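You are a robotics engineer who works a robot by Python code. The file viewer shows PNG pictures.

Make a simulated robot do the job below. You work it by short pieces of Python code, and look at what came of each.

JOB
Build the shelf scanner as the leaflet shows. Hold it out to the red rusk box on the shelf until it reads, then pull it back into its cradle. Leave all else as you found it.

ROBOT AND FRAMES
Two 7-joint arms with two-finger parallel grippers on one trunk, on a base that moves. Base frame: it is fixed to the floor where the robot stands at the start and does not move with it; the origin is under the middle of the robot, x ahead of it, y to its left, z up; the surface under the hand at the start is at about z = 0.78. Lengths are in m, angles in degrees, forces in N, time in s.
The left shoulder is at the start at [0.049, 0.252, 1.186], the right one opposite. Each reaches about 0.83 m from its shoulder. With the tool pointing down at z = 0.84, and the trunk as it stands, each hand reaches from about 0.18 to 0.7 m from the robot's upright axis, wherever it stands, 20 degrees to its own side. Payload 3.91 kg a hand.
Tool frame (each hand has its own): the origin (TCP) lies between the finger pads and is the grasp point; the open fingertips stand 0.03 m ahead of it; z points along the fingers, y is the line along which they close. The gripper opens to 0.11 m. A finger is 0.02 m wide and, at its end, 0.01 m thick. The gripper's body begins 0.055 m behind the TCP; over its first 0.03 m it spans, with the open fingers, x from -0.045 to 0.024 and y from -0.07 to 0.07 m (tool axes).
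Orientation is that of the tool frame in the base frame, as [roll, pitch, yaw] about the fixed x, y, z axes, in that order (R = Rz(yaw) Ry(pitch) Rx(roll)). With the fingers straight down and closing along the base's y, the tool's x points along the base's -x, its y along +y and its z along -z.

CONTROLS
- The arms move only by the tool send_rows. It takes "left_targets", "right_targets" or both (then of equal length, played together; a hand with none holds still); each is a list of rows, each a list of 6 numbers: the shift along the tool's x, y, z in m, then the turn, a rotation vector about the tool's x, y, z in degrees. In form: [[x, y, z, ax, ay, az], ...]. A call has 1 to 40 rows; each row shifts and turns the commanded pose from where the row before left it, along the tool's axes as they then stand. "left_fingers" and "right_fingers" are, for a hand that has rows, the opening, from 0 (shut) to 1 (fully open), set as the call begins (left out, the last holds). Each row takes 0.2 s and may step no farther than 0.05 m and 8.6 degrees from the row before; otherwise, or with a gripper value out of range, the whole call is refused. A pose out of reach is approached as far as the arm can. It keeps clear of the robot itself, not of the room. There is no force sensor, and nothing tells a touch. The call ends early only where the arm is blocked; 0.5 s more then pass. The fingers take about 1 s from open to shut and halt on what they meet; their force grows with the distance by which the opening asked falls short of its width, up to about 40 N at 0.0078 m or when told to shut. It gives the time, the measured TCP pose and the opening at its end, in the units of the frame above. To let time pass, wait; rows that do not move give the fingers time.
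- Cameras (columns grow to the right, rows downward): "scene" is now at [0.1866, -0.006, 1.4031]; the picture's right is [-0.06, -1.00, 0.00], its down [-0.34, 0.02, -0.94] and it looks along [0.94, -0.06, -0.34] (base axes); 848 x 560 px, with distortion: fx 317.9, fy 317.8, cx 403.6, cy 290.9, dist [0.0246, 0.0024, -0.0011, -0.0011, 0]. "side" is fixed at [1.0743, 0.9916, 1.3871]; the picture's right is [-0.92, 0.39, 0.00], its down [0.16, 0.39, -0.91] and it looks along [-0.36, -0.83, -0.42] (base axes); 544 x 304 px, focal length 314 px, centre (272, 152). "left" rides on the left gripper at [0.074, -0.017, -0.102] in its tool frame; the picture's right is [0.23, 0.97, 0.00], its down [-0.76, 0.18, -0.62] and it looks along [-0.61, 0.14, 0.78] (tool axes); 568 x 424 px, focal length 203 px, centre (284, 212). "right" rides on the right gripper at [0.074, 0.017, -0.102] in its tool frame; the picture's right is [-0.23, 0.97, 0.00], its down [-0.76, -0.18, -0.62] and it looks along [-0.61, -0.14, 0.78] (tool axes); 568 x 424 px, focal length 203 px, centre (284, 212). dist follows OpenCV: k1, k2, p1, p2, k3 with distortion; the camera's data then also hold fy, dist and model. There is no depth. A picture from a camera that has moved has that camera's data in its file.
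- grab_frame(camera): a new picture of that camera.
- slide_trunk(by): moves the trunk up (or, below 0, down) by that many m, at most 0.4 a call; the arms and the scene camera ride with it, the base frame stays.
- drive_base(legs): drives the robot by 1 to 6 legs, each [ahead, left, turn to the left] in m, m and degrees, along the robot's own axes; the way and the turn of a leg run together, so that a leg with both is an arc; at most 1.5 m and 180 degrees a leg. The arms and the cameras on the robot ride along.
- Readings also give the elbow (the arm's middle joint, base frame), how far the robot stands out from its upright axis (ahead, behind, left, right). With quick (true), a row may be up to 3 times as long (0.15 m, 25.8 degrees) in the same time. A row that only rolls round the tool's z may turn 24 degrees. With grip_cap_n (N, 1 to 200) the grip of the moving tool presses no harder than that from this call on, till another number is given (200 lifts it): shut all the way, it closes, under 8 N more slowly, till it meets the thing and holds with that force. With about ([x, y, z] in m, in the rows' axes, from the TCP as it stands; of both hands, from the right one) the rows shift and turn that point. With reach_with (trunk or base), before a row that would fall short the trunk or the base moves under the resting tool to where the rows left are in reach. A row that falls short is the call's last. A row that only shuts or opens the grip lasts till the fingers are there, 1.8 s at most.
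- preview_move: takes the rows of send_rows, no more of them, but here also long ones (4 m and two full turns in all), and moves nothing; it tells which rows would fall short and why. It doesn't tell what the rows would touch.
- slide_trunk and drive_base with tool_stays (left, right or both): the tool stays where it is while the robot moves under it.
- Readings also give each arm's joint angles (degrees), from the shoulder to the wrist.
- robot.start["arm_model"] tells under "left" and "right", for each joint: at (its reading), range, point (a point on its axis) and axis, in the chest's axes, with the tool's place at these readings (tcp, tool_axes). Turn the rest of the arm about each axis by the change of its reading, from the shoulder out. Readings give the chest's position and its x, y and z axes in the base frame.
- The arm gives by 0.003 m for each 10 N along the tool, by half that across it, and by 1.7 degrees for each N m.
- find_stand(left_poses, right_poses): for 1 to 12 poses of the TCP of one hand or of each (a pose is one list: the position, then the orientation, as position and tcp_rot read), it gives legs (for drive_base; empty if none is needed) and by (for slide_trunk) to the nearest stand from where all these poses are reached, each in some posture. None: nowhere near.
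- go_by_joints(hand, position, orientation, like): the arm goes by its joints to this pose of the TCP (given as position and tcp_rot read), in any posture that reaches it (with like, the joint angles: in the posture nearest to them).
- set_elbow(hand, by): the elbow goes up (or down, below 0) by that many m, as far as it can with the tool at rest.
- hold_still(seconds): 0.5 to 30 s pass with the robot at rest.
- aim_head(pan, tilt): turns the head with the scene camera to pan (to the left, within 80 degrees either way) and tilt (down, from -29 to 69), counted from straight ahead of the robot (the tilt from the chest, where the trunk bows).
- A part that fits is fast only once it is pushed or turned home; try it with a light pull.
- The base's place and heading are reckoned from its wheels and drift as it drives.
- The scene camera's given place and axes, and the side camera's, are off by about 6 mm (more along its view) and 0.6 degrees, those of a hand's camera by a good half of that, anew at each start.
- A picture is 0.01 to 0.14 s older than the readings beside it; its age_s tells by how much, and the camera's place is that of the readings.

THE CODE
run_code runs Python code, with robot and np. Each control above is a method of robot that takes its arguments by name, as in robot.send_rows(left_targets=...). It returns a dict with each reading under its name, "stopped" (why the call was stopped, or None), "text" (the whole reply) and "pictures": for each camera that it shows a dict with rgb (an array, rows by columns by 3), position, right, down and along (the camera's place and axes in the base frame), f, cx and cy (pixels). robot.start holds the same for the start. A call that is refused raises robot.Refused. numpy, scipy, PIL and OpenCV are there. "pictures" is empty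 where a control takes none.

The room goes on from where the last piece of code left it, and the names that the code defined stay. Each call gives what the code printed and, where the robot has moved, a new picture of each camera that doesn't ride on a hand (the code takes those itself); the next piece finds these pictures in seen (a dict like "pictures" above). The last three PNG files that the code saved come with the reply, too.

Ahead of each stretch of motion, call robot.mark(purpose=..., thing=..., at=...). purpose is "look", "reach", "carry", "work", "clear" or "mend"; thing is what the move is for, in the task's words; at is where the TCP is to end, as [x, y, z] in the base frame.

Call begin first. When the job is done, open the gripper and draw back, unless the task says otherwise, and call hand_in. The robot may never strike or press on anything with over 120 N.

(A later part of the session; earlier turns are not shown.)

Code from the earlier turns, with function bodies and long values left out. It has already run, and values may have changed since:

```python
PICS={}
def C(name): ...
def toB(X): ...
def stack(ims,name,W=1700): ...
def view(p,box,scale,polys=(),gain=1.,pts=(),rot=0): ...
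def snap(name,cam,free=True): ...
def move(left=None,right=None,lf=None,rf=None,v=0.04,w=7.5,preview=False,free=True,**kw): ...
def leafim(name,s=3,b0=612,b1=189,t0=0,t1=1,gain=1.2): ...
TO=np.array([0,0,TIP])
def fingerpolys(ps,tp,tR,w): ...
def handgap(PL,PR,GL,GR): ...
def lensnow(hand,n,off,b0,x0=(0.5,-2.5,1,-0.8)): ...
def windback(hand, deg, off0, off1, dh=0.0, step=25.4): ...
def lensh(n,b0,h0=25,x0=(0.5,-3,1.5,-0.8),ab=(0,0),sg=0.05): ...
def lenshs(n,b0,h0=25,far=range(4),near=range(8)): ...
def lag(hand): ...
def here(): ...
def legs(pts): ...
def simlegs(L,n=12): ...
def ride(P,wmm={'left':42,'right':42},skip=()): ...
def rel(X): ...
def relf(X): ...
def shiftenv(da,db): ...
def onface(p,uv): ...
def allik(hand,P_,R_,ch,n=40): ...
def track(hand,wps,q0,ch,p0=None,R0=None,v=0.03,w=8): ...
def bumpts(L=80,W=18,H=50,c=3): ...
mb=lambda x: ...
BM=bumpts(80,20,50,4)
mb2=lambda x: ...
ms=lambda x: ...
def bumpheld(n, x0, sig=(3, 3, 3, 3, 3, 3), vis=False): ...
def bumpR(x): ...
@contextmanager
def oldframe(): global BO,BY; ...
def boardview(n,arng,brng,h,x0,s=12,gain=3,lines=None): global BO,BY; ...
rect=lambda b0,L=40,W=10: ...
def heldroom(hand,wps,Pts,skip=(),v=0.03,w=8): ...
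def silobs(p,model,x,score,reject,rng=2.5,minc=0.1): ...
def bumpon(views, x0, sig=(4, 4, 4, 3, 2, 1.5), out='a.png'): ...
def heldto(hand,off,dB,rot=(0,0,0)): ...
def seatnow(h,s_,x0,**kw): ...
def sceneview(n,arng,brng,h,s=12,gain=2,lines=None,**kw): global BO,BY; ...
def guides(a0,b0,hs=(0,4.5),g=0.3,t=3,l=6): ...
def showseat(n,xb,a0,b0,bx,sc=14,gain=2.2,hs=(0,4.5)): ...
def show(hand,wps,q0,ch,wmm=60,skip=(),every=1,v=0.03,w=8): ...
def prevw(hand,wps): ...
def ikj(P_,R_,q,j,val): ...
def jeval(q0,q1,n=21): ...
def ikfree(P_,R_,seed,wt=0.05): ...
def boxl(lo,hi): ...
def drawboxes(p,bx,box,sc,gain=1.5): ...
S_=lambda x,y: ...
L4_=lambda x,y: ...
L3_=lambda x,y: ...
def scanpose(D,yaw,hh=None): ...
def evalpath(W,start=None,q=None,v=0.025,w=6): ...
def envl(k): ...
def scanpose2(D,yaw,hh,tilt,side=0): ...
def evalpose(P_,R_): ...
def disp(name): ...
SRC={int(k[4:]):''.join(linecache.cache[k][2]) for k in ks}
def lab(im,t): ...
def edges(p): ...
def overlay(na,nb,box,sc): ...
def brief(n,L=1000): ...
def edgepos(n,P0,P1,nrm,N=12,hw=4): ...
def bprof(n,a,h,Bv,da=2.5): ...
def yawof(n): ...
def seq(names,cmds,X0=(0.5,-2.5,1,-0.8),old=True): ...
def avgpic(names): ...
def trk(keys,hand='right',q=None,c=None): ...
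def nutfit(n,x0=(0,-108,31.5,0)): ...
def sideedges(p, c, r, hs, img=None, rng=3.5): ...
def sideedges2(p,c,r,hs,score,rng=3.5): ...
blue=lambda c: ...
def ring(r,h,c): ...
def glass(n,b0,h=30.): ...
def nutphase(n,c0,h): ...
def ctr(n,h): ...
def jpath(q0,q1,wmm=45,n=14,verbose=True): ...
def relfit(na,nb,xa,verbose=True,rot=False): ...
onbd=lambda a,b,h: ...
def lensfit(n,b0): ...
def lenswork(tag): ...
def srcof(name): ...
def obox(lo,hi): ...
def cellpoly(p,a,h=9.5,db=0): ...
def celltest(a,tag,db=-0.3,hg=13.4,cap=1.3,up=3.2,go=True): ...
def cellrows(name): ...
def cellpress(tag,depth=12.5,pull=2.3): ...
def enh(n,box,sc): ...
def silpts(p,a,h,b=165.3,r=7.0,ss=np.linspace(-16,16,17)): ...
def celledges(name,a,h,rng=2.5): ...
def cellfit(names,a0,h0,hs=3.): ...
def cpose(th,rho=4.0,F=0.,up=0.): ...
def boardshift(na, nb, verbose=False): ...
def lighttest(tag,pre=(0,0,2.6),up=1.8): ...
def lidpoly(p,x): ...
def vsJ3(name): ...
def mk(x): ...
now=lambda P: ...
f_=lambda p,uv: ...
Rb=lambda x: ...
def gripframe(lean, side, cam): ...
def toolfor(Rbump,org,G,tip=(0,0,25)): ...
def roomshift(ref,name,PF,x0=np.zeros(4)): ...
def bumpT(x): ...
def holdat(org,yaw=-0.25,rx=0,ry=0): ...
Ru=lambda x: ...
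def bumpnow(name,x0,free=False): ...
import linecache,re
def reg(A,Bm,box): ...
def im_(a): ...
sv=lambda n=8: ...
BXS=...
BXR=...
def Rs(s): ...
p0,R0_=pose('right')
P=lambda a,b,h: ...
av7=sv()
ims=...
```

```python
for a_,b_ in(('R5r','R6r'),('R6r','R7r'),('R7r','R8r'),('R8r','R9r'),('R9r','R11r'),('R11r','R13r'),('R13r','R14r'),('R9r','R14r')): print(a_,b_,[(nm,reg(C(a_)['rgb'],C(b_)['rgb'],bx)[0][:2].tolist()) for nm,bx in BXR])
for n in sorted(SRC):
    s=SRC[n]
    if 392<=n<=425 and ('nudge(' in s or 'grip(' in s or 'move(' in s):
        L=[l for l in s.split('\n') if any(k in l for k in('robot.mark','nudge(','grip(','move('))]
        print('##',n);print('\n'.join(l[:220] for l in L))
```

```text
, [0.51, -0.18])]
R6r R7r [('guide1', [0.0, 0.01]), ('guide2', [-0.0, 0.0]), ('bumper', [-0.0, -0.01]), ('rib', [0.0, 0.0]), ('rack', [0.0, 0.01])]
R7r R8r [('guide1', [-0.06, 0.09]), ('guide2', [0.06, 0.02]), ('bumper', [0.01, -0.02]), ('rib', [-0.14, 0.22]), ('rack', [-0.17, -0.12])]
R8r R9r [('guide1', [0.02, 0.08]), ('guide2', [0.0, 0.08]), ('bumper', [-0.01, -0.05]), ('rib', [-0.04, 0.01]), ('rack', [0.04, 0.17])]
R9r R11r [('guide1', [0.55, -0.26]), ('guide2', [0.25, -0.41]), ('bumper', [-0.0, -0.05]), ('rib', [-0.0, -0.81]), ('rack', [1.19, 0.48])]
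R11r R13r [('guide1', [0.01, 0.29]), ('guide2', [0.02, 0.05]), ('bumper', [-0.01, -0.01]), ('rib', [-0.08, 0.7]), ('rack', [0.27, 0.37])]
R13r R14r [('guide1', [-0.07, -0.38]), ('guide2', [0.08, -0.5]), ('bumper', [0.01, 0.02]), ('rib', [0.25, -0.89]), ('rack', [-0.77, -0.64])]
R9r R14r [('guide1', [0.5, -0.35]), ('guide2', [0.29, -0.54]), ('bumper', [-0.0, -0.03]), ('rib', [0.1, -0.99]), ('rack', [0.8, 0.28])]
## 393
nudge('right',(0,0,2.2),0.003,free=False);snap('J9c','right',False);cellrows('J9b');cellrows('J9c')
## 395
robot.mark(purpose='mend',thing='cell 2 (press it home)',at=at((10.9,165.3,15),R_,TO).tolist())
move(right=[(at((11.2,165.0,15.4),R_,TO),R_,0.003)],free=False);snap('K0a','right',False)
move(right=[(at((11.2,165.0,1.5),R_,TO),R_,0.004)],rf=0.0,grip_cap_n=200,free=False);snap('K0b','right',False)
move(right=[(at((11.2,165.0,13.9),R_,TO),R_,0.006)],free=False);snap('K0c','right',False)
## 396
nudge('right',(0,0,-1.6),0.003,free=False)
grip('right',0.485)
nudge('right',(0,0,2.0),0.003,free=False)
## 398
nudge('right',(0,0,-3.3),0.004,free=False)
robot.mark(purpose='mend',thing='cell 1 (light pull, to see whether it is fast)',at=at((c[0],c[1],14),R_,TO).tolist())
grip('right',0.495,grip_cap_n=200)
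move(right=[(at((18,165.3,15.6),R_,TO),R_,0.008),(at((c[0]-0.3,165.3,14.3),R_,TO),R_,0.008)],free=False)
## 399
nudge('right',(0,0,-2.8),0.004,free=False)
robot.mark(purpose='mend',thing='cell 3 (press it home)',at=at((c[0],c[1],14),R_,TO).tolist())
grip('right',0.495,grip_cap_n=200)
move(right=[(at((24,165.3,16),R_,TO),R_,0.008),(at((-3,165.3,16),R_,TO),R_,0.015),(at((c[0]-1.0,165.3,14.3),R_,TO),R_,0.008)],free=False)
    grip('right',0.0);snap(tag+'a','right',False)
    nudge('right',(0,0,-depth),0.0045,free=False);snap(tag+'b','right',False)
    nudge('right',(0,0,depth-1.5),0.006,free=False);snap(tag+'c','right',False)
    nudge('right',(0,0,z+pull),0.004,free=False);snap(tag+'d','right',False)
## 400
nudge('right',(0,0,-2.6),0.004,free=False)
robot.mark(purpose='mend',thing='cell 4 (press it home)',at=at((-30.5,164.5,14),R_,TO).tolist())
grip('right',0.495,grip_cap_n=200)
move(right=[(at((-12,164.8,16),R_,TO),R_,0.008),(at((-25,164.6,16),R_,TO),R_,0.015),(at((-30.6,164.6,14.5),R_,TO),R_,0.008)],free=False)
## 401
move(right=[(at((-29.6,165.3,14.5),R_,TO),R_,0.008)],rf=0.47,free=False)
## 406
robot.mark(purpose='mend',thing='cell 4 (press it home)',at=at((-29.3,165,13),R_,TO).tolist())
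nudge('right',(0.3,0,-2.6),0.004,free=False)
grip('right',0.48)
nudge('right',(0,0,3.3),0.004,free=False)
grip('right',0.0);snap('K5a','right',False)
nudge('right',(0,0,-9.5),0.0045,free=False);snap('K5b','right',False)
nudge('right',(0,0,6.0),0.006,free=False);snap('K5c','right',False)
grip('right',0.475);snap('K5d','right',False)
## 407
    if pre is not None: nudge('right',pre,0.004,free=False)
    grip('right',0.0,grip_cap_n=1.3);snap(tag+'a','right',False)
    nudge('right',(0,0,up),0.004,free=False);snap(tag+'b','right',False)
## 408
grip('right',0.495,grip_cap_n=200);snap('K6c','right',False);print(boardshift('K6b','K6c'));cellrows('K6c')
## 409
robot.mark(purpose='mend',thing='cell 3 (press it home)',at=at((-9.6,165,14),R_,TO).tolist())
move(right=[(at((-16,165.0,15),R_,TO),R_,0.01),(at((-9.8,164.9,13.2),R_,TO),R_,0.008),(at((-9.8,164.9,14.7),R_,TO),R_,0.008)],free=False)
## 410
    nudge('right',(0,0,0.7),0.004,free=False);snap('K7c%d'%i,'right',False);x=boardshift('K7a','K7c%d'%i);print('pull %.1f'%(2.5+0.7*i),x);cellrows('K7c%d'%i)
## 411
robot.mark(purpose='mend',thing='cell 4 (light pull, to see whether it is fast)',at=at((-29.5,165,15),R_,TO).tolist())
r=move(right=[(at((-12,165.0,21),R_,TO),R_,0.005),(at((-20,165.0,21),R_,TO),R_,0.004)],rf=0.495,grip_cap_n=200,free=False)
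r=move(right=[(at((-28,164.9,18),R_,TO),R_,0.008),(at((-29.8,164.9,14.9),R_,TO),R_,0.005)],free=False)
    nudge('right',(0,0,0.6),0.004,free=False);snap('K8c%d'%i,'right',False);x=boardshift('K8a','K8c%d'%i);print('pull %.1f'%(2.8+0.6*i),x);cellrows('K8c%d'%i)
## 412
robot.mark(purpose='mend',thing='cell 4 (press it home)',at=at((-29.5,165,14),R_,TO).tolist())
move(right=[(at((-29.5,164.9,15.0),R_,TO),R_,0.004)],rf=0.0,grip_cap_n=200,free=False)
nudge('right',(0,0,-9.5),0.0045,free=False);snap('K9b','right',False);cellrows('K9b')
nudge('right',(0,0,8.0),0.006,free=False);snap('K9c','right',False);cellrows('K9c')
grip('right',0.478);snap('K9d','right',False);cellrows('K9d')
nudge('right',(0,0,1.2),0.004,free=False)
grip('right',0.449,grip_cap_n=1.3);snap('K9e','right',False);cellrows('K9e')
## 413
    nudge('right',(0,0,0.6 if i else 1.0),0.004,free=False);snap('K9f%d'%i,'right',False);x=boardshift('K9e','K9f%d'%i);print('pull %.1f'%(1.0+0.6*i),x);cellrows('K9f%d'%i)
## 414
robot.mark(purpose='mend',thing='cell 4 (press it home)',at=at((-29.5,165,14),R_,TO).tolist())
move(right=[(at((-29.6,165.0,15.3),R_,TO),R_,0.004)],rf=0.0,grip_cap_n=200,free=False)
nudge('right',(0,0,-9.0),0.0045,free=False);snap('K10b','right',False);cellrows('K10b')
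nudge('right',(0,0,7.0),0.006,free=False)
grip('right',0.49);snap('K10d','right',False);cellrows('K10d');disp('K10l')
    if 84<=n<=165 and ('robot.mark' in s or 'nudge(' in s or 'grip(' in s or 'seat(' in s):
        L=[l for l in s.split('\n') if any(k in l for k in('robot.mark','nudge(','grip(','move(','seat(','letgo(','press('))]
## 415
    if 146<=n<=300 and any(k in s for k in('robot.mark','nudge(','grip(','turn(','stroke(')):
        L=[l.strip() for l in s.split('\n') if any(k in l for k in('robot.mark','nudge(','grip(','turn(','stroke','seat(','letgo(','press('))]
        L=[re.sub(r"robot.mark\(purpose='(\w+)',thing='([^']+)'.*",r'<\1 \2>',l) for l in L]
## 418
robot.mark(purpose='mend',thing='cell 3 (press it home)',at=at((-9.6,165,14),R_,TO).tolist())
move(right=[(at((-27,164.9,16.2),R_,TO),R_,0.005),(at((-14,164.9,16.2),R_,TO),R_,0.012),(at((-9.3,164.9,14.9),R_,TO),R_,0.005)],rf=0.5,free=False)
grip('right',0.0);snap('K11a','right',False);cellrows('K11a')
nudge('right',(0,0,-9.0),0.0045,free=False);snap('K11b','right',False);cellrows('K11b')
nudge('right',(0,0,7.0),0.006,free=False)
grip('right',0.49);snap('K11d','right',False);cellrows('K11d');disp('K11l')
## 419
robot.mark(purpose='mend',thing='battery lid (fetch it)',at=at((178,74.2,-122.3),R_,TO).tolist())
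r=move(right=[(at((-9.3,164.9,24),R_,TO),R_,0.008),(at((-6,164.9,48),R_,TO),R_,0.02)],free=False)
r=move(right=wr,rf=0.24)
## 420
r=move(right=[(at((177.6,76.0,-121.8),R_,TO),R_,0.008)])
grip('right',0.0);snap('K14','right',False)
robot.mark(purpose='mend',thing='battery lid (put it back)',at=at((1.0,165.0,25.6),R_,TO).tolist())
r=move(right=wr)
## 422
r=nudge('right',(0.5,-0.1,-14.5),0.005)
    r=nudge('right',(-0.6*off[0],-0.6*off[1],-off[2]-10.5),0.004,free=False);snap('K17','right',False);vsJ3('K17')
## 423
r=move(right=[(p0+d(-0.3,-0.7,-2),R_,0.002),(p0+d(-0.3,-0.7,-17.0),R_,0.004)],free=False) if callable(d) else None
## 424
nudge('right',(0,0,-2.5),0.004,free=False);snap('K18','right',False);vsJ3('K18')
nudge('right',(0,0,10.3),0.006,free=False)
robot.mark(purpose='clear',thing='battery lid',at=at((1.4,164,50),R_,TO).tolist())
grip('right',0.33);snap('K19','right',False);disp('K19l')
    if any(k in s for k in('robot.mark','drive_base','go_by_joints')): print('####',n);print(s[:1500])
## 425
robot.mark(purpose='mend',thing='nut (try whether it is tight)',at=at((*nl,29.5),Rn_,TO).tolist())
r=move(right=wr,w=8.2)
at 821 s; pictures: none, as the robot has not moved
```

```python
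robot.mark(purpose='mend',thing='bumper (push it in afresh)',at=P(1.5,213.0,29).tolist())
r=move(right=[(P(1.4,212.6,37.0),R0_,0.003)],free=False)
snap('R16r','right',False)
r=move(right=[(P(1.5,212.6,30.4),R0_,0.0022),(P(1.5,213.2,28.4),R0_,0.002)],free=False)
snap('R17r','right',False);av9=sv()
r=move(right=[(P(1.5,214.8,24.0),R0_,0.0022)],free=False)
snap('R18r','right',False)
for a_,b_ in(('R9r','R16r'),('R9r','R17r'),('R17r','R18r'),('R9r','R18r')): print(a_,b_,[(nm,reg(C(a_)['rgb'],C(b_)['rgb'],bx)[0][:2].tolist()) for nm,bx in BXR])
print([(nm,reg(av7,av9,bx)[0][1].tolist()) for nm,bx in BXS])
stack([view(C(n),b_,22,gain=2.2) for n in('R16r','R18r') for b_ in((236,198,272,228),(323,180,359,210))],'a.png')
```

```text
t=822.3 right tip [  1.4 212.6  37. ] [  0.6  51.2 -89.6] meas-cmd [-0.8 -0.2  0.6 -0.3 -0.3 -0. ] w=78.7 q [100, 26, -89, 102, -136, 48, 46]
t=823.7 right tip [  1.5 213.2  28.4] [  0.6  51.2 -89.6] meas-cmd [ 0.4  0.3  3.4 -0.2  0.3  0.1] w=78.7 q [100, 26, -90, 101, -136, 46, 47]
t=824.5 right tip [  1.5 214.8  24. ] [  0.6  51.2 -89.6] meas-cmd [ 0.2 -1.   6.7 -0.3  0.1 -0. ] w=78.7 q [100, 25, -90, 101, -136, 46, 47]
R9r R16r [('guide1', [2.17, -0.12]), ('guide2', [-1.2, 1.19]), ('bumper', [-0.01, -0.01]), ('rib', [-0.55, -1.16]), ('rack', [0.33, 0.88])]
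R9r R17r [('guide1', [0.09, 0.02]), ('guide2', [0.0, 0.06]), ('bumper', [0.02, -0.07]), ('rib', [-0.5, 0.4]), ('rack', [0.69, -0.44])]
R17r R18r [('guide1', [-0.01, 0.02]), ('guide2', [-0.0, 0.0]), ('bumper', [0.0, 0.0]), ('rib', [-0.11, 0.0]), ('rack', [-0.17, 0.0])]
R9r R18r [('guide1', [0.08, 0.04]), ('guide2', [-0.01, 0.06]), ('bumper', [0.02, -0.07]), ('rib', [-0.6, 0.4]), ('rack', [0.5, -0.48])]
[('top edge', 0.0), ('low edge', -0.05), ('board corner', -0.09), ('board r', -0.05)]
at 825 s; pictures: scene, side, a.png
```

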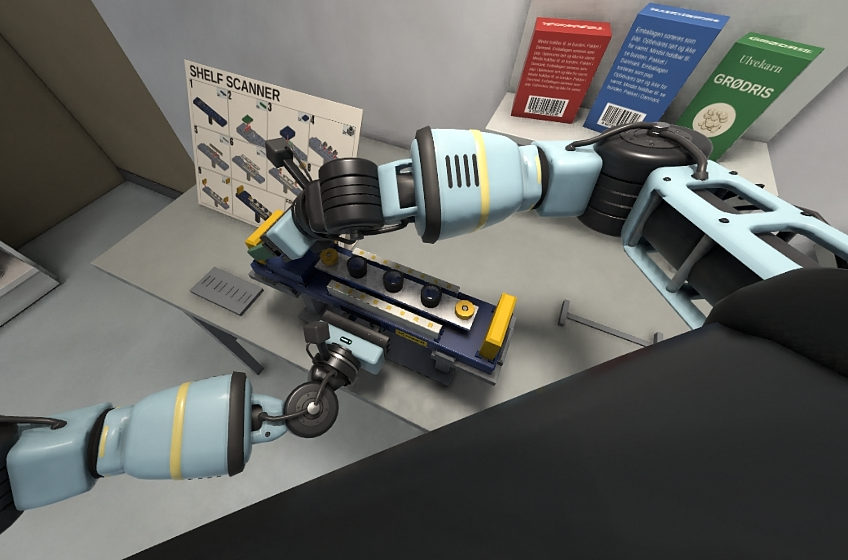

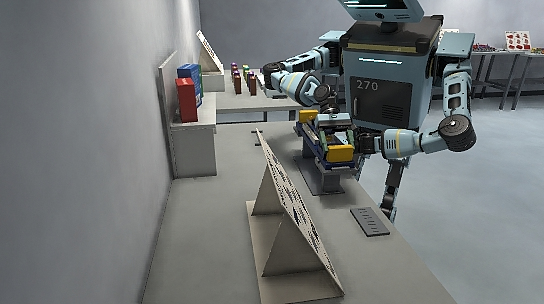

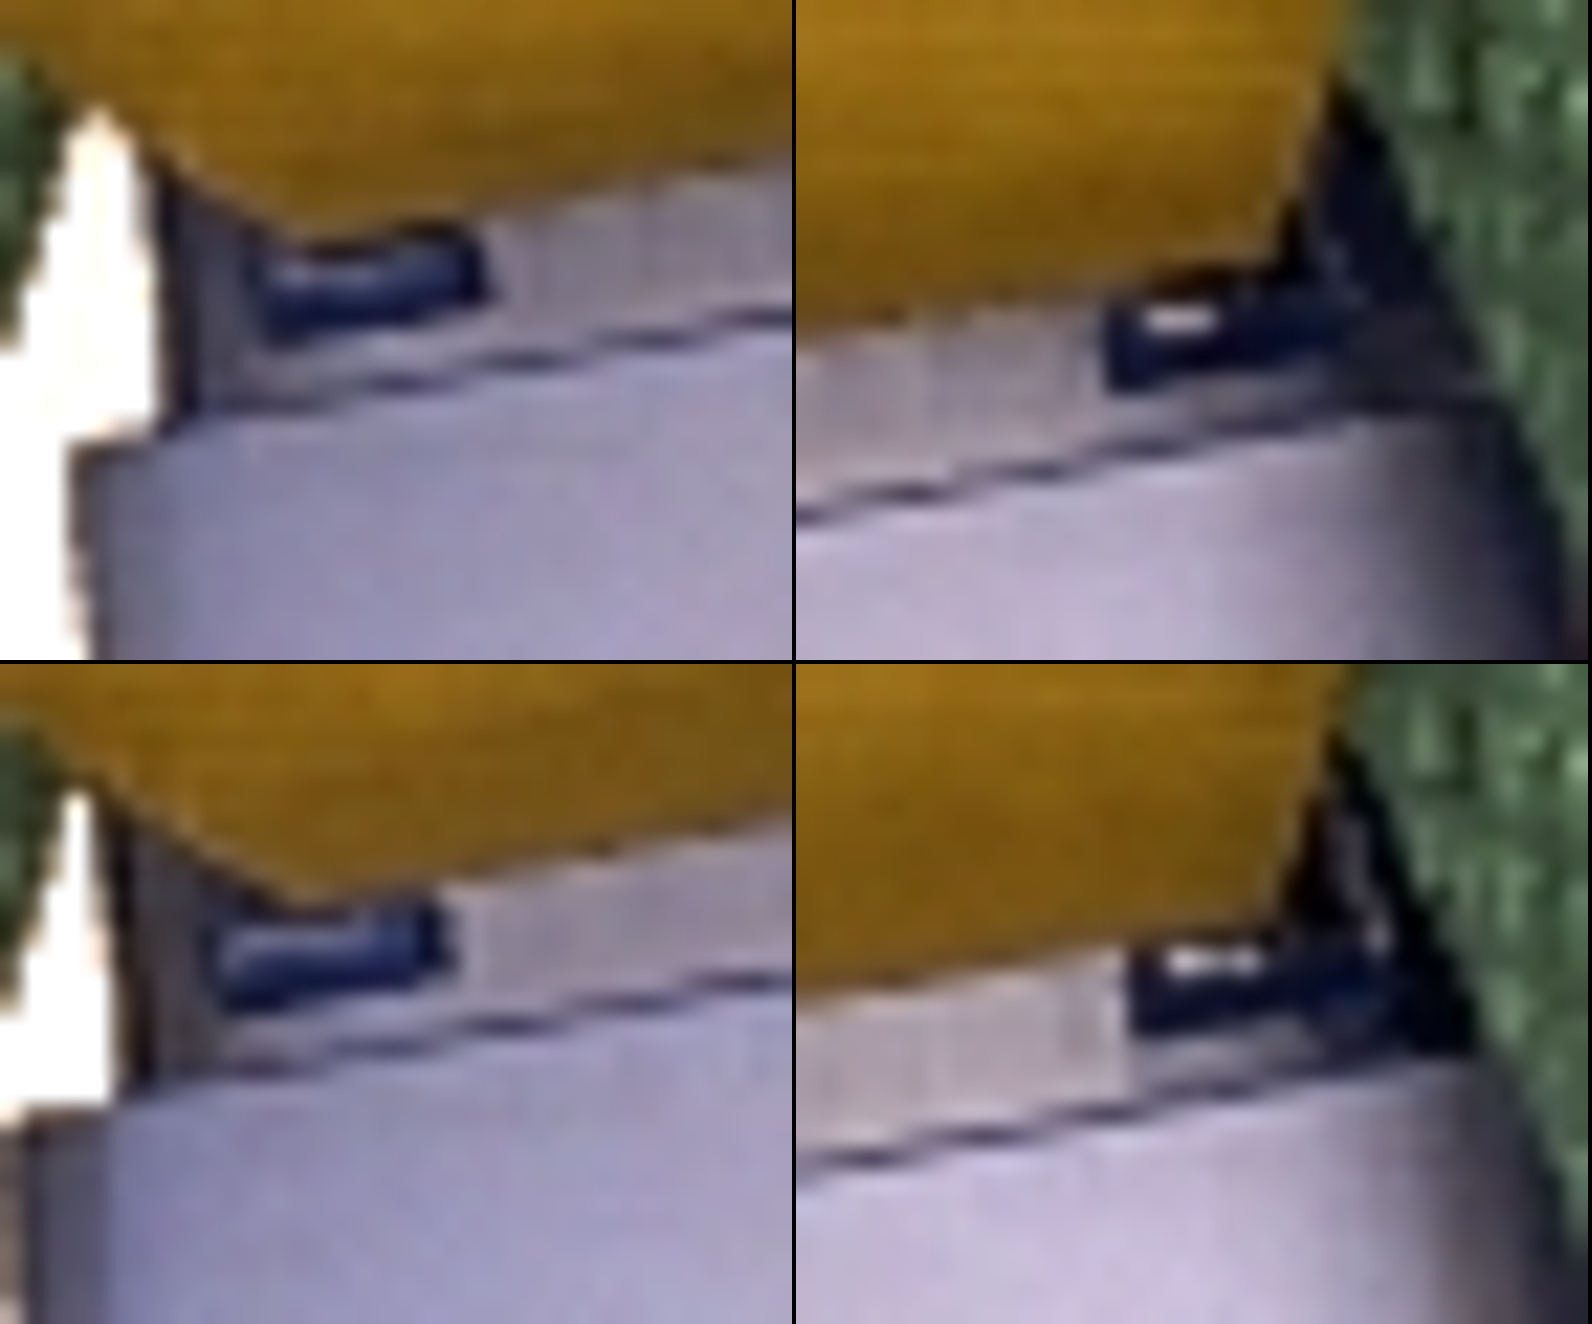

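```python
r=move(right=[(P(1.5,213.4,28.6),R0_,0.0024),(P(1.5,212.9,31.3),R0_,0.0009)],free=False)
snap('R19r','right',False);av10=sv()
print([(nm,reg(av9,av10,bx)[0][1].tolist()) for nm,bx in BXS])
print([(nm,reg(C('R18r')['rgb'],C('R19r')['rgb'],bx)[0][:2].tolist()) for nm,bx in BXR])
```

```text
t=826.4 right tip [  1.5 212.9  31.3] [  0.6  51.2 -89.6] meas-cmd [ 0.3  0.1  1.4 -0.1 -0.3  0. ] w=78.7 q [100, 26, -90, 102, -137, 47, 47]
[('top edge', -0.43), ('low edge', -0.25), ('board corner', 0.02), ('board r', -0.07)]
[('guide1', [-0.25, -0.26]), ('guide2', [-0.59, 0.19]), ('bumper', [-0.02, -0.02]), ('rib', [0.26, -0.63]), ('rack', [-0.71, 0.34])]
at 826 s; pictures: scene, side
```

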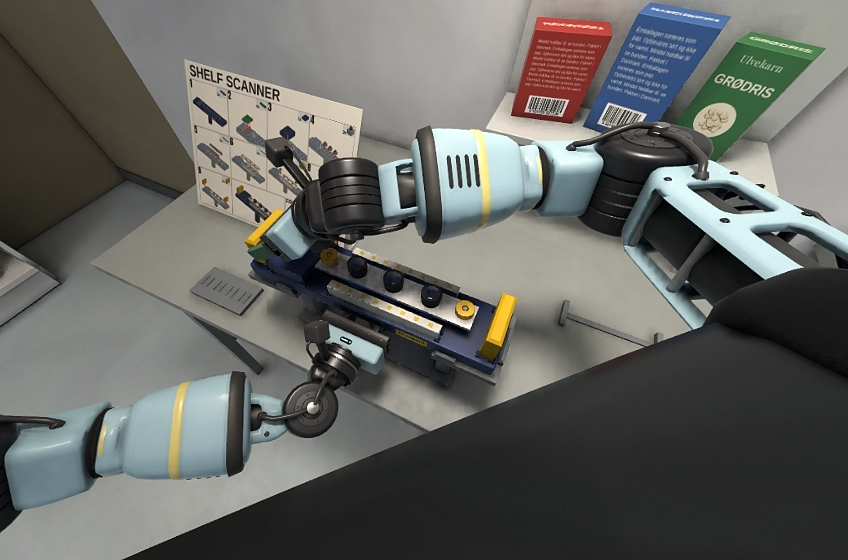

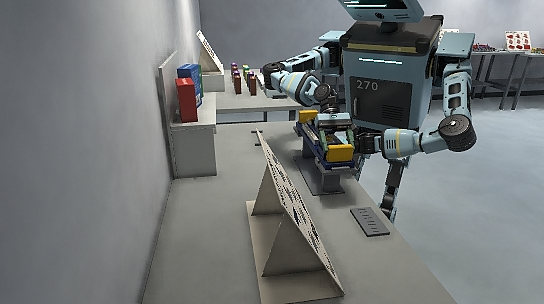

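```python
def hc(a_,b_): 
    o=[reg(C(a_)['rgb'],C(b_)['rgb'],bx)[0][:2] for nm,bx in BXR if nm in('guide1','guide2','rib')]
    print(a_,b_,'g1',o[0],'g2',o[1],'rib',o[2],'lift %.2f mm'%((o[0][0]-o[1][0]+0.2*(o[1][1]-o[0][1]))/0.6));return o
hc('R18r','R19r');hc('R18r','R16r');hc('R18r','R15r');hc('R18r','R10r')
r=move(right=[(P(1.5,213.0,29.8),R0_,0.0015),(P(1.5,214.2,26.0),R0_,0.002)],free=False);snap('R20r','right',False);hc('R18r','R20r')
r=move(right=[(P(1.5,213.0,30.0),R0_,0.0014)],free=False);snap('R21r','right',False);hc('R20r','R21r')
for i,h in enumerate((30.3,30.6)):
    r=move(right=[(P(1.5,212.9,h),R0_,0.0004)],free=False);snap('R22r%d'%i,'right',False);hc('R20r','R22r%d'%i)
```

```text
R18r R19r g1 [-0.25 -0.26] g2 [-0.59  0.19] rib [ 0.26 -0.63] lift 0.72 mm
R18r R16r g1 [ 2.1  -0.16] g2 [-1.22  1.15] rib [ 0.21 -1.61] lift 5.97 mm
R18r R15r g1 [ 0.12 -0.49] g2 [ 0.06 -0.07] rib [ 0.84 -1.05] lift 0.24 mm
R18r R10r g1 [ 0.66 -0.27] g2 [ 0.1  -0.07] rib [ 1.28 -0.99] lift 1.00 mm
t=827.4 right tip [  1.5 214.2  26. ] [  0.6  51.2 -89.6] meas-cmd [ 0.3 -1.4  5.1  0.3  0.1 -0. ] w=78.7 q [99, 26, -90, 102, -137, 46, 47]
R18r R20r g1 [-0.11 -0.33] g2 [ 0.09 -0.47] rib [-0.25 -1.12] lift -0.38 mm
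t=828.2 right tip [  1.5 213.   30. ] [  0.6  51.2 -89.6] meas-cmd [-0.  -0.6  1.4  0.1 -0.  -0.1] w=78.7 q [99, 26, -90, 102, -137, 47, 47]
R20r R21r g1 [0.07 0.02] g2 [-0.07  0.21] rib [0.74 0.18] lift 0.30 mm
t=828.6 right tip [  1.5 212.9  30.3] [  0.6  51.2 -89.6] meas-cmd [-0.  -0.7  1.3  0.1 -0.1 -0.1] w=78.7 q [99, 26, -90, 102, -137, 47, 47]
R20r R22r0 g1 [ 0.15 -0.05] g2 [-0.03  0.27] rib [0.68 0.11] lift 0.41 mm
t=828.9 right tip [  1.5 212.9  30.6] [  0.6  51.2 -89.6] meas-cmd [ 0.  -0.8  1.2  0.1 -0.1 -0. ] w=78.7 q [99, 26, -90, 102, -137, 47, 47]
R20r R22r1 g1 [ 0.11 -0.1 ] g2 [-0.11  0.31] rib [0.92 0.13] lift 0.50 mm
at 829 s; pictures: scene, side
```

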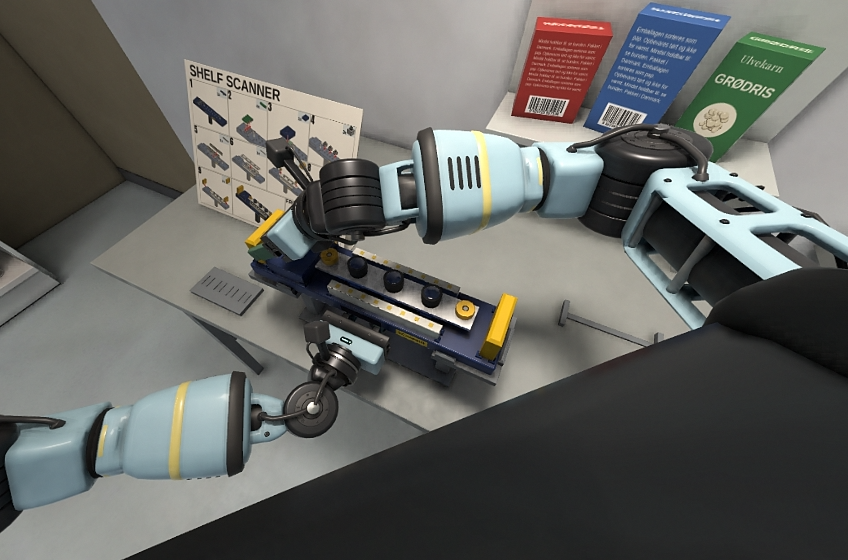

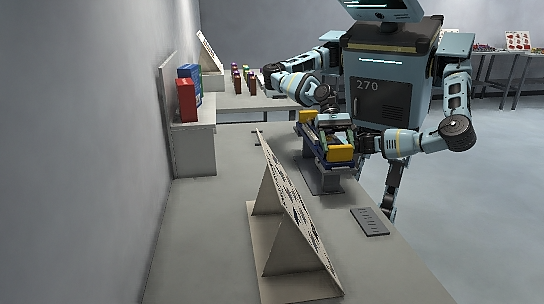

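```python
r=move(right=[(P(1.4,212.6,37.0),R0_,0.003),(P(1.4,212.6,37.01),R0_,0.003),(P(1.5,212.6,30.4),R0_,0.0022),(P(1.5,214.2,26.0),R0_,0.002)],free=False)
snap('R23r','right',False);hc('R18r','R23r')
r=move(right=[(P(1.5,213.0,29.6),R0_,0.0013)],free=False);snap('R24r','right',False);hc('R23r','R24r')
for i,h in enumerate((30.0,30.3,30.6)):
    r=move(right=[(P(1.5,212.9,h),R0_,0.0004)],free=False);snap('R25r%d'%i,'right',False);o=hc('R23r','R25r%d'%i)
    if np.abs(np.array(o[:2])).max()>0.15: break
```

```text
t=831.2 right tip [  1.5 214.2  26. ] [  0.6  51.2 -89.6] meas-cmd [-0.  -1.   4.5 -0.1  0.2  0.1] w=78.7 q [99, 26, -89, 101, -136, 47, 46]
R18r R23r g1 [-0.03  0.01] g2 [-0.02  0.01] rib [ 0.08 -0.02] lift -0.02 mm
t=831.9 right tip [  1.5 213.   29.6] [  0.6  51.2 -89.6] meas-cmd [-0.   0.1  0.8 -0.1  0.2 -0.1] w=78.7 q [99, 26, -89, 102, -136, 47, 46]
R23r R24r g1 [0.07 0.02] g2 [ 0.01 -0.01] rib [-0.04  0.05] lift 0.09 mm
t=832.4 right tip [  1.5 212.9  30. ] [  0.6  51.2 -89.6] meas-cmd [-0.   0.1  0.4 -0.   0.2 -0.1] w=78.7 q [99, 26, -89, 102, -137, 47, 46]
R23r R25r0 g1 [0.06 0.03] g2 [ 0.02 -0.01] rib [-0.08  0.05] lift 0.05 mm
t=832.7 right tip [  1.5 212.9  30.3] [  0.6  51.2 -89.6] meas-cmd [-0.   0.   0.1 -0.   0.2 -0.1] w=78.7 q [99, 26, -89, 102, -137, 47, 46]
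R23r R25r1 g1 [0.08 0.01] g2 [0.06 0.01] rib [-0.1   0.05] lift 0.03 mm
t=833.0 right tip [  1.5 212.9  30.6] [  0.6  51.2 -89.6] meas-cmd [-0.1  0.  -0.1 -0.   0.3 -0. ] w=78.7 q [99, 26, -89, 102, -137, 47, 46]
R23r R25r2 g1 [0.06 0.02] g2 [-0.   -0.01] rib [-0.07  0.05] lift 0.09 mm
at 833 s; pictures: scene, side
```

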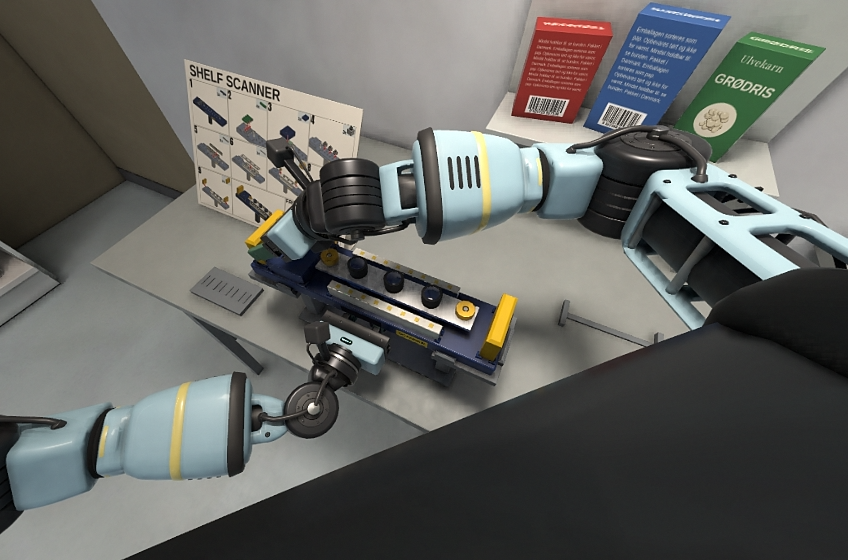

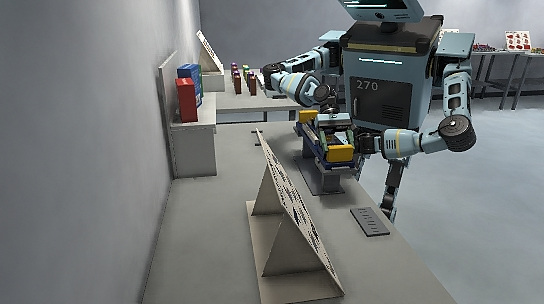

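```python
names=['J7a','J7b','J8a','J8b','J9a','J9b','J9c','K0a','K0b','K0c','K1a','K1b','K1c','K2a','K2b','K3a','K3b','K3c','K3d','K4o','K4a','K4b','K4c','K4d','K5a','K5b','K5c','K5d','K6a','K6b','K6c','K7a','K7b','K7c0','K7c1','K7c2','K8a','K8b','K8c0','K9a','K9b','K9c','K9d','K9e','K9f0','K9f1','K9f2','K9f3','K9f4','K10b','K10d','K11o','K11a','K11b','K11d','K12']
prev=None
for n in names:
    tp,tR=C(n)['tcp'];t=toB(tp+tR@TO)
    s=''
    if prev is not None and np.linalg.norm(t-tprev)<6:
        try: s=str(boardshift(prev,n))
        except Exception as e: s='err'
    print(n,np.round(t,1),s);prev=n;tprev=t
```

```text
J7a [-27.4 164.7  12.9] 
J7b [-28.3 164.9  15.8] (array([ 0.61, -0.15, -2.41]), 20, 0.18)
J8a [ -7.9 165.   13.3] 
J8b [ -8.7 165.1  16.1] (array([ 0.71, -0.83, -3.42]), 22, 0.2)
J9a [ 10.7 165.3  14.2] 
J9b [ 10.6 166.8  16.2] (array([ 0.18, -0.37, -3.14]), 26, 0.12)
J9c [  9.8 164.8  18.2] (array([ 0.13, -0.04, -2.27]), 25, 0.11)
K0a [ 10.5 165.1  15.2] (array([-0.55,  0.1 ,  2.99]), 26, 0.24)
K0b [ 11.4 165.7  12.2] (array([0.03, 0.16, 3.99]), 26, 0.14)
K0c [ 11.  164.9  12.2] (array([-0.04,  0.27, -0.37]), 25, 0.08)
K1a [ 12.1 163.9  13.7] (array([-0.25,  0.55, -1.77]), 26, 0.16)
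K1b [ 12.4 164.2  13.7] (array([ 0.01,  0.02, -0.09]), 26, 0.06)
K1c [ 12.4 164.2  13.7] (array([ 0.02, -0.02, -0.07]), 26, 0.05)
K2a [ 32.  164.8  14.4] 
K2b [ 31.7 164.7  14.7] (array([-0.04,  0.11, -0.39]), 27, 0.08)
K3a [ -8.3 164.6  14.1] 
K3b [ -8.9 164.4  12.4] (array([-0.15,  0.07,  1.82]), 22, 0.17)
K3c [ -8.6 163.9  12.4] (array([-0.09,  0.49, -0.21]), 22, 0.09)
K3d [-10.9 163.7  13.8] (array([ 1.11, -0.01, -2.11]), 22, 0.11)
K4o [-31.5 164.1  13.9] 
K4a [-29.1 165.   15.1] (array([-1.36,  0.34, -0.41]), 17, 0.16)
K4b [-28.9 164.2  12.3] (array([ 0.04, -0.04,  3.11]), 19, 0.18)
K4c [-29.  164.3  12.3] (array([-0.07,  0.04,  0.09]), 19, 0.06)
K4d [-28.6 164.8  14.1] (array([ 0.32, -0.78, -2.98]), 19, 0.27)
K5a [-28.6 164.8  14.7] (array([-0.51,  0.45, -0.46]), 19, 0.26)
K5b [-28.5 164.6  14.6] (array([ 0.16,  0.29, -0.19]), 20, 0.1)
K5c [-28.4 164.6  14.6] (array([-0.01,  0.  ,  0.07]), 20, 0.04)
K5d [-28.6 164.4  13.1] (array([-0.11, -0.37,  2.76]), 20, 0.19)
K6a [-30.1 164.6  14.5] (array([ 0.76,  0.35, -2.01]), 19, 0.11)
K6b [-30.  164.6  14.8] (array([ 0.03, -0.1 , -0.29]), 19, 0.17)
K6c [-29.1 164.5  16.9] (array([-0.84, -0.34, -1.83]), 19, 0.26)
K7a [ -9.7 164.5  15. ] 
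K7b [ -9.6 164.4  15.1] (array([-0.08,  0.11,  0.02]), 22, 0.08)
K7c0 [-10.2 164.4  14.3] (array([-0.05,  0.  ,  0.02]), 22, 0.05)
K7c1 [ -9.2 164.8  15.8] (array([ 0.05,  0.02, -0.81]), 22, 0.1)
K7c2 [ -9.1 165.4  19.7] (array([-0.26, -0.7 , -2.77]), 22, 0.14)
K8a [-28.7 165.3  14.4] 
K8b [-28.7 164.9  17.1] (array([-0.19,  0.53, -1.73]), 19, 0.3)
K8c0 [-28.8 164.8  18.3] (array([-0.22,  0.08, -0.79]), 20, 0.14)
K9a [-28.4 164.8  14.5] (array([ 0.19, -0.17,  2.47]), 20, 0.26)
K9b [-28.7 164.7  14.7] (array([-0.  , -0.1 ,  0.23]), 20, 0.07)
K9c [-28.8 164.8  14.8] (array([-0.01, -0.06, -0.02]), 20, 0.06)
K9d [-29.1 165.   12.3] (array([ 0.12, -0.21,  1.52]), 20, 0.2)
K9e [-28.5 164.5  14.7] (array([ 0.23,  0.72, -1.81]), 19, 0.21)
K9f0 [-28.5 164.6  14.7] (array([ 0.12, -0.05, -0.13]), 20, 0.18)
K9f1 [-28.5 164.6  14.7] (array([-0.27,  0.01,  0.33]), 20, 0.17)
K9f2 [-28.5 164.7  15.1] (array([ 0.09, -0.  , -0.38]), 20, 0.12)
K9f3 [-28.4 164.1  15.2] (array([ 0.01, -0.04, -0.36]), 20, 0.07)
K9f4 [-28.5 164.6  17.7] (array([ 0.1 , -0.77, -2.03]), 20, 0.23)
K10b [-29.2 164.3  15.1] (array([0.05, 0.91, 2.46]), 20, 0.13)
K10d [-28.2 164.2  12.4] (array([ 0.22, -0.46,  1.84]), 19, 0.21)
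K11o [ -9.5 164.   14.2] 
K11a [ -9.8 164.3  14.2] (array([0.07, 0.15, 0.17]), 22, 0.08)
K11b [ -9.6 164.4  14.1] (array([-0.1 ,  0.05,  0.12]), 22, 0.1)
K11d [ -8.7 164.7  13. ] (array([-0.32, -0.46,  1.57]), 22, 0.14)
K12 [ -6.1 164.7  48.2]
at 833 s; pictures: none, as the robot has not moved
```

```python
for n in sorted(SRC):
    s=SRC[n]
    if 84<=n<=215 and any(k in s for k in('robot.mark','nudge(','grip(','seat(')) and 'for n in sorted(SRC)' not in s:
        L=[l.strip() for l in s.split('\n') if any(k in l for k in('robot.mark','nudge(','grip(','move(','seat(','letgo(','press('))]
        L=[re.sub(r"robot.mark\(purpose='(\w+)',thing='([^']+)'.*",r'<\1 \2>',l) for l in L]
        print('##',n,' | '.join(l[:150] for l in L))
```

```text
## 84 r=move(left=[(at(np.array([0,0,8.0])-d,DB(180),HELD),DB(180),0.005)]) | def seat(hand,target,R,d,over=10,v=0.004): | return move(**{hand:[(at(np.array(target)-d+[0,0,2],R,HELD),R,v),(at(np.array(target)-d-[0,0,over],R,HELD),R,v)]},free=False)
## 85 robot.mark(purpose='work',thing=name,at=at(target,R,HELD).tolist()) | seat(hand,target,R,d,over) | nudge(hand,(0,0,d1[2]-d[2]+pull),0.008,free=False)
## 86 nudge('left',(0,0,2.5),0.008,free=False)
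## 87 r=nudge('left',(0.3,0.4,-13.5),0.004,free=False) | p0,R0_=pose(hand);robot.mark(purpose='clear',thing=name,at=(p0+[0,0,up/1000]).tolist()) | nudge(hand,(0,0,m-1.0),0.012,free=False);grip(hand,val) | checkpath('left',wl,44);move(left=wl,preview=True) | <reach camera module 2> | r=move(left=wl);print(armclear('left'))
## 88 r=move(left=[(tcp_for(x[:3]-d+[0,0,GH],Rm),Rm,0.012)]);print(armclear('left')) | r=grip('left',0.0);assert 0.027<r['left_grip_width']<0.031 | <carry camera module 2> | r=move(left=wl)
## 96 <reach light bar> | move(left=wL,w=8.4,v=0.045) | <reach camera module 3>
## 98 <reach camera module 3> | move(right=[(tcp_for((x[0]-6,x[1]+2,HT+65),R),R,0.025),(tcp_for(tg,R),R,0.015)],rf=0.38)
## 102 move(right=[(tcp_for(tg,R),R,0.012)]) | grip('right',0.0)
## 104 <carry camera module 3> | move(right=wR)
## 111 <reach plate> | move(right=wR,w=8.4,v=0.045) | <reach light bar> | move(left=[(tcp_for(tg+[0,0,25],R),R,0.025),(tcp_for(tg,R),R,0.013)],lf=0.28)
## 112 grip('left',0.0)
## 114 <carry light bar> | move(left=wL,v=0.045)
## 117 <work light bar> | move(left=[(p0+Rz(BY)@np.array([0,-0.1,-15.5])/1000,R,0.004)],free=False)
## 120 <reach second light bar> | move(left=wL,w=8.4,v=0.045)
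## 121 move(left=[(tcp_for(tg+[0,0,25],R),R,0.022),(tcp_for(tg,R),R,0.013)],lf=0.28) | grip('left',0.0);snap('Lc2','left',False);hx=barheld('Lc2');HELD=hx[:3]/1000 | move(left=wL,preview=True,w=8.4)
## 122 <carry second light bar> | move(left=wL,w=8.4)
## 124 <work second light bar> | move(left=[(p0+Rz(BY)@np.array([0,-0.25,-2])/1000,R,0.004),(p0+Rz(BY)@np.array([0,-0.25,-17])/1000,R,0.004)],free=False)
## 127 r=move(left=wL+[(tcp_for((214.3,-139,HT+3),R2),R2)],preview=True,w=8.4) | <reach nut> | move(left=wL,w=8.4)
## 130 grip('left',0.0);snap('Lu2','left',False);hn=nutheld('Lu2',(0,0,31.8,15),vis=True) | move(left=wL,preview=True)
## 131 <carry nut> | move(left=wL,v=0.045)
## 132 <reach plate> | move(right=wR,rf=0.5)
## 134 nudge('right',(0,0,-2.2),0.003) | grip('right',0.0);snap('Rp3','right',False) | move(right=wR,preview=True,v=0.036)
## 135 <carry plate> | move(right=wR[:1])
## 141 grip('right',0.41)
## 142 <work plate> | nudge('right',(0,0,7),0.007) | move(right=[(p0+[0,0,0.0065],R,0.0003),(p0+[0,0,0.002],R,0.004),(p0+[0,0,-0.0115],R,0.004)],rf=0.06,free=False)
## 144 <reach second nut> | move(right=wR,v=0.045) | <carry nut> | move(left=wL,w=8.4)
## 146 <work nut> | move(left=[(p0+dz(-0.9,-0.4,-3),R,0.003),(p0+dz(-0.9,-0.4,-12),R,0.0025)],free=False)
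## 148 nudge('left',(0,0,-10),0.0025,free=False)
## 149 nudge('left',(0,0,4.5),0.005,free=False)
## 153 grip('left',0.31)
## 154 nudge('left',(-0.4,0,2.3),0.003,free=False) | grip('left',0.0);snap('Lu11','left',False)
## 157 grip('left',0.31);snap('Lu13','left',False)
## 158 grip(hand,0.0) | grip(hand,op);turn(hand,deg,0.0,step=25.4,quick=True);snap(tag+'b',hand,False);snap(tag+'s','scene');print(holecentre(tag+'b'))
## 159 grip('left',0.0,grip_cap_n=18)
## 160 grip('left',0.31) | grip('left',0.0,grip_cap_n=30);snap('Lv4c','left',False)
## 161 grip('left',0.0,grip_cap_n=200) | grip('left',0.31);snap('Lv4f','left',False)
## 162 grip('left',0.0);snap('Lv5a','left',False)
## 165 p0,_=pose('left');<clear nut> | grip('left',0.36)
## 171 <reach lens> | move(left=wL,w=14,quick=True)
## 174 grip('left',0.0) | <carry lens> | move(left=[(tcp_for((143,125,-70),R),R,0.03),(tcp_for((130,135,45),R),R)]) | <reach second nut>
## 179 grip('right',0.0);snap('Rn4','right',False);hn=nutheld2('Rn4',(h1[0],0,h1[2],15,13.3),(2,1,0.3,4,0.1)) | checkpath2('right',wR,26,w=8.4);move(right=wR,preview=True,w=8.4,v=0.045)
## 180 <carry second nut> | move(right=wR,w=8.4,v=0.045)
## 185 <mend second nut> | move(right=wR,w=16,quick=True,rf=0.37)
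## 190 <mend nut> | move(right=[(pf-Rp[:,2]*0.014,Rp)],v=0.012)
## 192 move(right=[(pf,R0)],v=0.008) | grip('right',0.0,grip_cap_n=15) | move(right=[(pf+[0,0,0.014],R0)],v=0.014)
## 195 r=move(right=wps,preview=True,v=0.035,w=8) | <carry nut> | move(right=wps,v=0.035,w=8)
## 197 nudge('right',(0.4,-1.0,-11.5),0.006)
## 199 nudge('right',(0,0,-3.3),0.002,free=False) | r=move(right=wps,preview=True,v=0.03,w=8.4)
## 200 <reach nut> | grip('right',0.32,grip_cap_n=200) | move(right=wps,v=0.03,w=8.4)
## 202 <work nut> | grip('right',0.0) | nudge('right',(0,0,-3.0),0.003,free=False)
## 203 nudge('right',(0,0,2.8),0.004,free=False) | grip('right',0.31);turn('right',330,0.0,step=25.4,quick=True);snap('Rn18','right');snap('Sn18','scene')
## 204 grip(hand,0.0) | grip(hand,op);turn(hand,deg,0.0,step=25.4,quick=True);snap(tag+'b',hand,False)
## 205 grip('right',0.0) | grip('right',0.31);turn('right',240,0.0,step=25.4,quick=True);snap('Rk4b','right',False)
## 206 grip('right',0.0)
at 833 s; pictures: none, as the robot has not moved
```

```python
disp('R26l')
for n in range(340,373):
    s=SRC[n]
    if any(k in s for k in('robot.mark','nudge(','grip(','turn(')) and 'for n in sorted(SRC)' not in s:
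        L=[l.strip() for l in s.split('\n') if any(k in l for k in('robot.mark','nudge(','grip(','move(','turn(','stroke','snap('))]
        L=[re.sub(r"robot.mark\(purpose='(\w+)',thing='([^']+)'.*",r'<\1 \2>',l) for l in L]
        print('##',n,' | '.join(l[:170] for l in L))
for n in('Lm4','Lm5p','Lm5q','Lm6','Lm7'):
    tp,tR=C(n)['tcp'];print(n,np.round(toB(tp+tR@TO),1))
```

```text
R26l display mean [3. 3. 5.] max [6. 6. 8.]
## 342 <work shelf scanner, held out to the red rusk box> | r=move(left=w,v=0.008,w=2,free=False)
## 345 <work shelf scanner, held out to the red rusk box> | r=move(left=w,v=0.02,w=3,free=False)
## 347 <mend shelf scanner (back in its cradle, as it does not read)> | r=move(left=WB,v=0.028,w=6.5,free=False) | snap('G0','scene');snap('G0l','left',False);print(boardloc('G0',(0,2,18,0.6)))
## 351 <mend nut (try whether it is tight)> | r=move(right=wr,rf=0.34,v=0.04) | snap('G2r','right');snap('G2l','left',False);snap('G2','scene')
## 353 r=move(right=[(at((0.3,-108.4,28.5),DB(55),TO),DB(55),0.012)]) | snap('G3r','right');snap('G3l','left',False) | grip('right',0.0) | snap('G4r','right',False) | turn('right',-dg,0,step=5);snap('G5r%d'%k,'right',False);snap('G5l%d'%k,'left',False);print('   left twist',np.round(dT(cmd('left'),meas('left')),1))
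## 360 <mend lens (try whether it is home)> | grip('right',0.35) | r=move(right=wr,v=0.025,w=8.4) | snap('G6r','right');snap('G6l','left',False)
## 365 <mend battery lid (turn so that the right hand reaches it, to check the cells)> | grip('left',0.56) | r=move(left=[(pl+d(-5,0,-4),Rl,0.004)],right=[(at((0,-72,72),DB(45),TO),DB(45),0.012)]) | snap('H0l','left');snap('H0r','right');snap('H0','scene') | snap('H1l','left');snap('H1r','right');snap('H1','scene');print(where('left'),where('right'))
## 367 <mend lens (press and turn it home)> | r=move(left=[(pG6,RG6,0.004)],right=wr) | snap('H2r','right');snap('H2l','left')
## 368 r=move(left=[pose('left')],lf=0.0,right=[(at((0.7,-62.8,34.5),DB(45),TO),DB(45),0.007)],free=False) | snap('H3l','left',False) | grip('right',0.0) | nudge('right',(0,0,-8),0.004,free=False);snap(tag+'p','left',False) | nudge('right',(0,0,6),0.006,free=False) | for k,dg in enumerate((10,20,25)): turn('right',-dg,0,step=5) | snap(tag+'t','left',False);disp(tag+'d')
## 369 <mend lens (press and turn it home)> | grip('right',0.35) | r=move(right=wr);snap('H5r','right');x=lensfit('H5r',0) | snap('H5a','left',False) | grip('right',0.0);snap('H5b','left',False) | nudge('right',(0,3,0),0.003,free=False);snap('H5c','left',False);print('left',np.round(dT(cmd('left'),meas('left')),1))
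## 370 nudge('right',(0,-3.3,-8),0.0045,free=False) | nudge('right',(0,0,6),0.006,free=False) | for dg in(12,28): turn('right',-dg,0,step=6) | <mend lens (press and turn it home)> | grip('right',0.35) | r=move(right=wr);snap('H7r','right');x=lensfit('H7r',60) | grip('right',0.0) | nudge('right',(0,0,-8),0.0045,free=False) | nudge('right',(0,0,6),0.006,free=False) | for dg in(12,28): turn('right',-dg,0,step=6) | disp('H7d');snap('H7r2','right',False)
Lm4 [-19.8   7.8  15.4]
Lm5p [-19.6   7.   11.5]
Lm5q [-19.3   6.9  12.9]
Lm6 [-20.1   7.   16.1]
Lm7 [-19.2   7.   11.4]
at 833 s; pictures: none, as the robot has not moved
```

```python
for n in list(range(207,279))+list(range(425,433)):
    s=SRC[n]
    if any(k in s for k in('robot.mark','nudge(','grip(','turn(','stroke')) and 'for n in sorted(SRC)' not in s:
        L=[l.strip() for l in s.split('\n') if any(k in l for k in('robot.mark','nudge(','grip(','move(','turn(','stroke'))]
        L=[re.sub(r"robot.mark\(purpose='(\w+)',thing='([^']+)'.*",r'<\1 \2>',l) for l in L]
        print('##',n,' | '.join(l[:150] for l in L))
```

```text
## 207 turn('right',-30,-0.1);snap('Rk5c','right',False)
## 208 turn('right',-20,-0.05);snap('Rk5d','right',False)
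## 209 turn('right',-40,-0.1);snap('Rk5e','right',False)
## 210 turn('right',-20,0);snap('Rk5f','right',False)
## 218 <clear nut> | grip('right',0.38) | <carry lens> | move(left=wl,right=wr,v=0.03,w=8.4)
## 220 <reach lens> | move(left=[(pl+d(1.2,0.6,-6.3),Rl,0.0016)],right=[(at((*(L1+5*u41),HT+22),Rr,TO),Rr,0.012),(at((*L1,HT+7.5),Rr,TO),Rr,0.008)])
## 221 <carry lens> | move(left=[(pl+d(0.1,-0.3,-5),Rl,0.0013)],right=[(pr,Rr)],rf=0.0,free=False)
## 222 <work lens> | nudge('left',(0,0,-4),0.002,free=False)
## 223 turn('left',-90,-0.25,step=13,quick=True);snap('Le9','left',False);c=lensnow('left','Le9',HELDL,0)
## 224 turn('left',-180,-0.5,step=20,quick=True);snap('Le10','left',False);c=lensnow('left','Le10',HELDL,0)
## 225 turn('left',-50,-0.14,step=17,quick=True);snap('Le11','left',False) | nudge('left',(0,0,3.4),0.004,free=False) | grip('left',0.34)
## 227 grip('left',0.0) | turn('left',-320,-0.85,step=25.4,quick=True);snap('Le13','left',False);lensh('Le13',0)
## 228 grip('left',0.34);turn('left',320,0,step=25.4,quick=True);snap('Le14','left');lensh('Le14',0);snap('Se14','scene');lenshs('Se14',0) | grip('left',0.0) | turn('left',-dg,-0.8*dg/360,step=22,quick=True);done+=dg;snap('Le15_%d'%k,'left',False)
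## 230 grip('left',0.34);turn('left',320,0,step=25.4,quick=True);snap('Le16','left');lensh('Le16',0,23);snap('Se16','scene');lenshs('Se16',0,22) | grip('left',0.0) | turn('left',-dg,-1.0*dg/360,step=22,quick=True);done+=dg;snap('Le17_%d'%k,'left',False)
## 231 turn('left',-40,-0.1);snap('Le18','left',False);print(boardloc2('Le18',(0.5,-2.5,1,-0.8)))
## 232 turn('left',-30,-0.05);snap('Le19','left',False);print(boardloc2('Le19',(0.5,-2.5,1,-0.8)))
## 233 turn('left',-25,0);snap('Le20','left',False);print(boardloc2('Le20',(0.5,-2.5,1,-0.8)))
## 235 r=move(left=wl,right=wr,preview=True,v=0.03,w=8.4) | <clear lens> | grip('left',0.38) | <carry lens> | move(left=wl,right=wr,v=0.03,w=8.4)
## 238 nudge('right',(1.5,0.8,2.0),0.0015,free=False)
## 240 <work lens> | nudge('right',(-2.2,-0.2,-0.7),0.003,free=False) | turn('right',-280,-0.8,step=25.4,quick=True);snap('Rf4','right',False);c=lensnow('right','Rf4',HR,-60,(1.5,-3.5,1,-1))
## 241 nudge('right',(0,0,3.2),0.004,free=False) | grip('right',0.33);HELD=np.array([0,0,0.0372]);windback('right',325,HR,HELD);snap('Rf5','right',False);lensheld('Rf5',(0,0,37.2),(3,2,0.3),vis=False) | stroke2('right','Rf6',325,0.33,1.0);lensh('Rf6a',-60,23.5) | stroke2('right','Rf7',325,0.33,1.0);lensh('Rf7a',-60,22.5)
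## 242 grip('right',0.0) | turn('right',-205,-0.55,step=23,quick=True);snap('Rf8','right',False) | turn('right',-75,-0.15);snap('Rf9','right',False)
## 243 r=move(right=wr,preview=True,v=0.035,w=8.4) | <clear lens> | grip('right',0.38) | move(right=wr,v=0.035,w=8.4) | <look lens>
## 247 <reach lens>
## 253 <reach lens> | move(left=wl,v=0.03,w=8.4)
## 254 move(left=[(at((*L3,HT+26),R3,TO),R3,0.012),(at((*L3,HT+6.5),R3,TO),R3,0.008)]) | grip('left',0.0);snap('Lg6','left',False);lensheld('Lg6',vis=False) | <carry lens> | nudge('left',(2,2,25),0.013);snap('Lg7','left');xl=lensheld('Lg7')
## 265 <carry lens> | move(left=wl,right=wr,v=0.03,w=8.4)
## 267 <reach bumper> | move(left=[(pl0+d(-0.8,1.6,-2.3),Rl0,0.0008)],right=[(pg-Rb[:,2]*0.02,Rb,0.012),(pg,Rb,0.01)])
## 268 <carry lens> | move(left=[(pl0+d(0.9,-0.4,-0.5),Rl0,0.001),(pl0+d(0.9,-0.4,-5),Rl0,0.0015)],right=[(pr0,Rr0)],rf=0.0,free=False)
## 269 <work lens> | nudge('left',(0,-0.6,-3.6),0.003,free=False) | turn('left',-270,-0.75,step=25.4,quick=True);snap('Lh5x','left',False);c=lensnow('left','Lh5x',HELDL,60,X0);lensh('Lh5x',60,x0=X0)
## 270 nudge('left',(0,0.3,3.2),0.004,free=False) | grip('left',0.33);HELD=np.array([0,0,0.0379]);windback('left',325,HELDL,HELD);snap('Lh6','left',False);lensheld('Lh6',(0,0,37.9),(3,2,0.1),vis=False) | stroke2('left','Lh7',325,0.33,1.0);lensh('Lh7a',60.8,23.5,X0) | stroke2('left','Lh8',325,0.33,1.0);lensh('Lh8a',60.8,22.5,X0)
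## 271 grip('left',0.0) | turn('left',-215,-0.6,step=24,quick=True);snap('Lh9','left',False) | turn('left',-78,-0.15);snap('Lh10','left',False)
## 272 turn('left',-20,0);snap('Lh11','left',False)
## 276 r=move(left=wl,right=wr,preview=True,v=0.03,w=8) | <clear lens> | grip('left',0.35) | <carry bumper> | move(left=wl,right=wr,v=0.03,w=8)
## 278 <reach bumper> | move(left=[(pg2-R2[:,2]*0.018,R2,0.01),(pg2,R2,0.009)],right=[(*heldto('right',HB1,(1.1,0.5,-5.2),(0.2,-0.5,0.3)),0.0014)])
## 425 <mend nut (try whether it is tight)> | r=move(right=wr,w=8.2)
## 426 r=move(right=[(at((-0.3,106.6,28.3),Rn_,TO),Rn_,0.007)]) | grip('right',0.0);snap('M2a','right',False);snap('M2al','left',False) | turn('right',-15,0,step=5);snap('M2b','right',False);snap('M2bl','left',False) | turn('right',-24,0,step=6);snap('M2c','right',False);disp('M2cl')
## 427 <mend plate (press it down)> | grip('right',0.33) | r=move(right=[(at((0,106.5,52),Rq,TO),Rq,0.02)]) | r=move(right=wr,rf=0.06)
## 428 r=move(right=[(at((-0.5,27.6,27),Rq,TO),Rq,0.009),(at((-0.5,27.6,14),Rq,TO),Rq,0.004)],free=False) | <clear plate> | r=move(right=wr,w=8.2,free=False)
## 430 <carry shelf scanner> | r=move(left=[(p0+np.array([0,0,0.008]),R0_,0.008),(p0+np.array([0,0,0.030]),R0_,0.012)],free=False)
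at 833 s; pictures: none, as the robot has not moved
```

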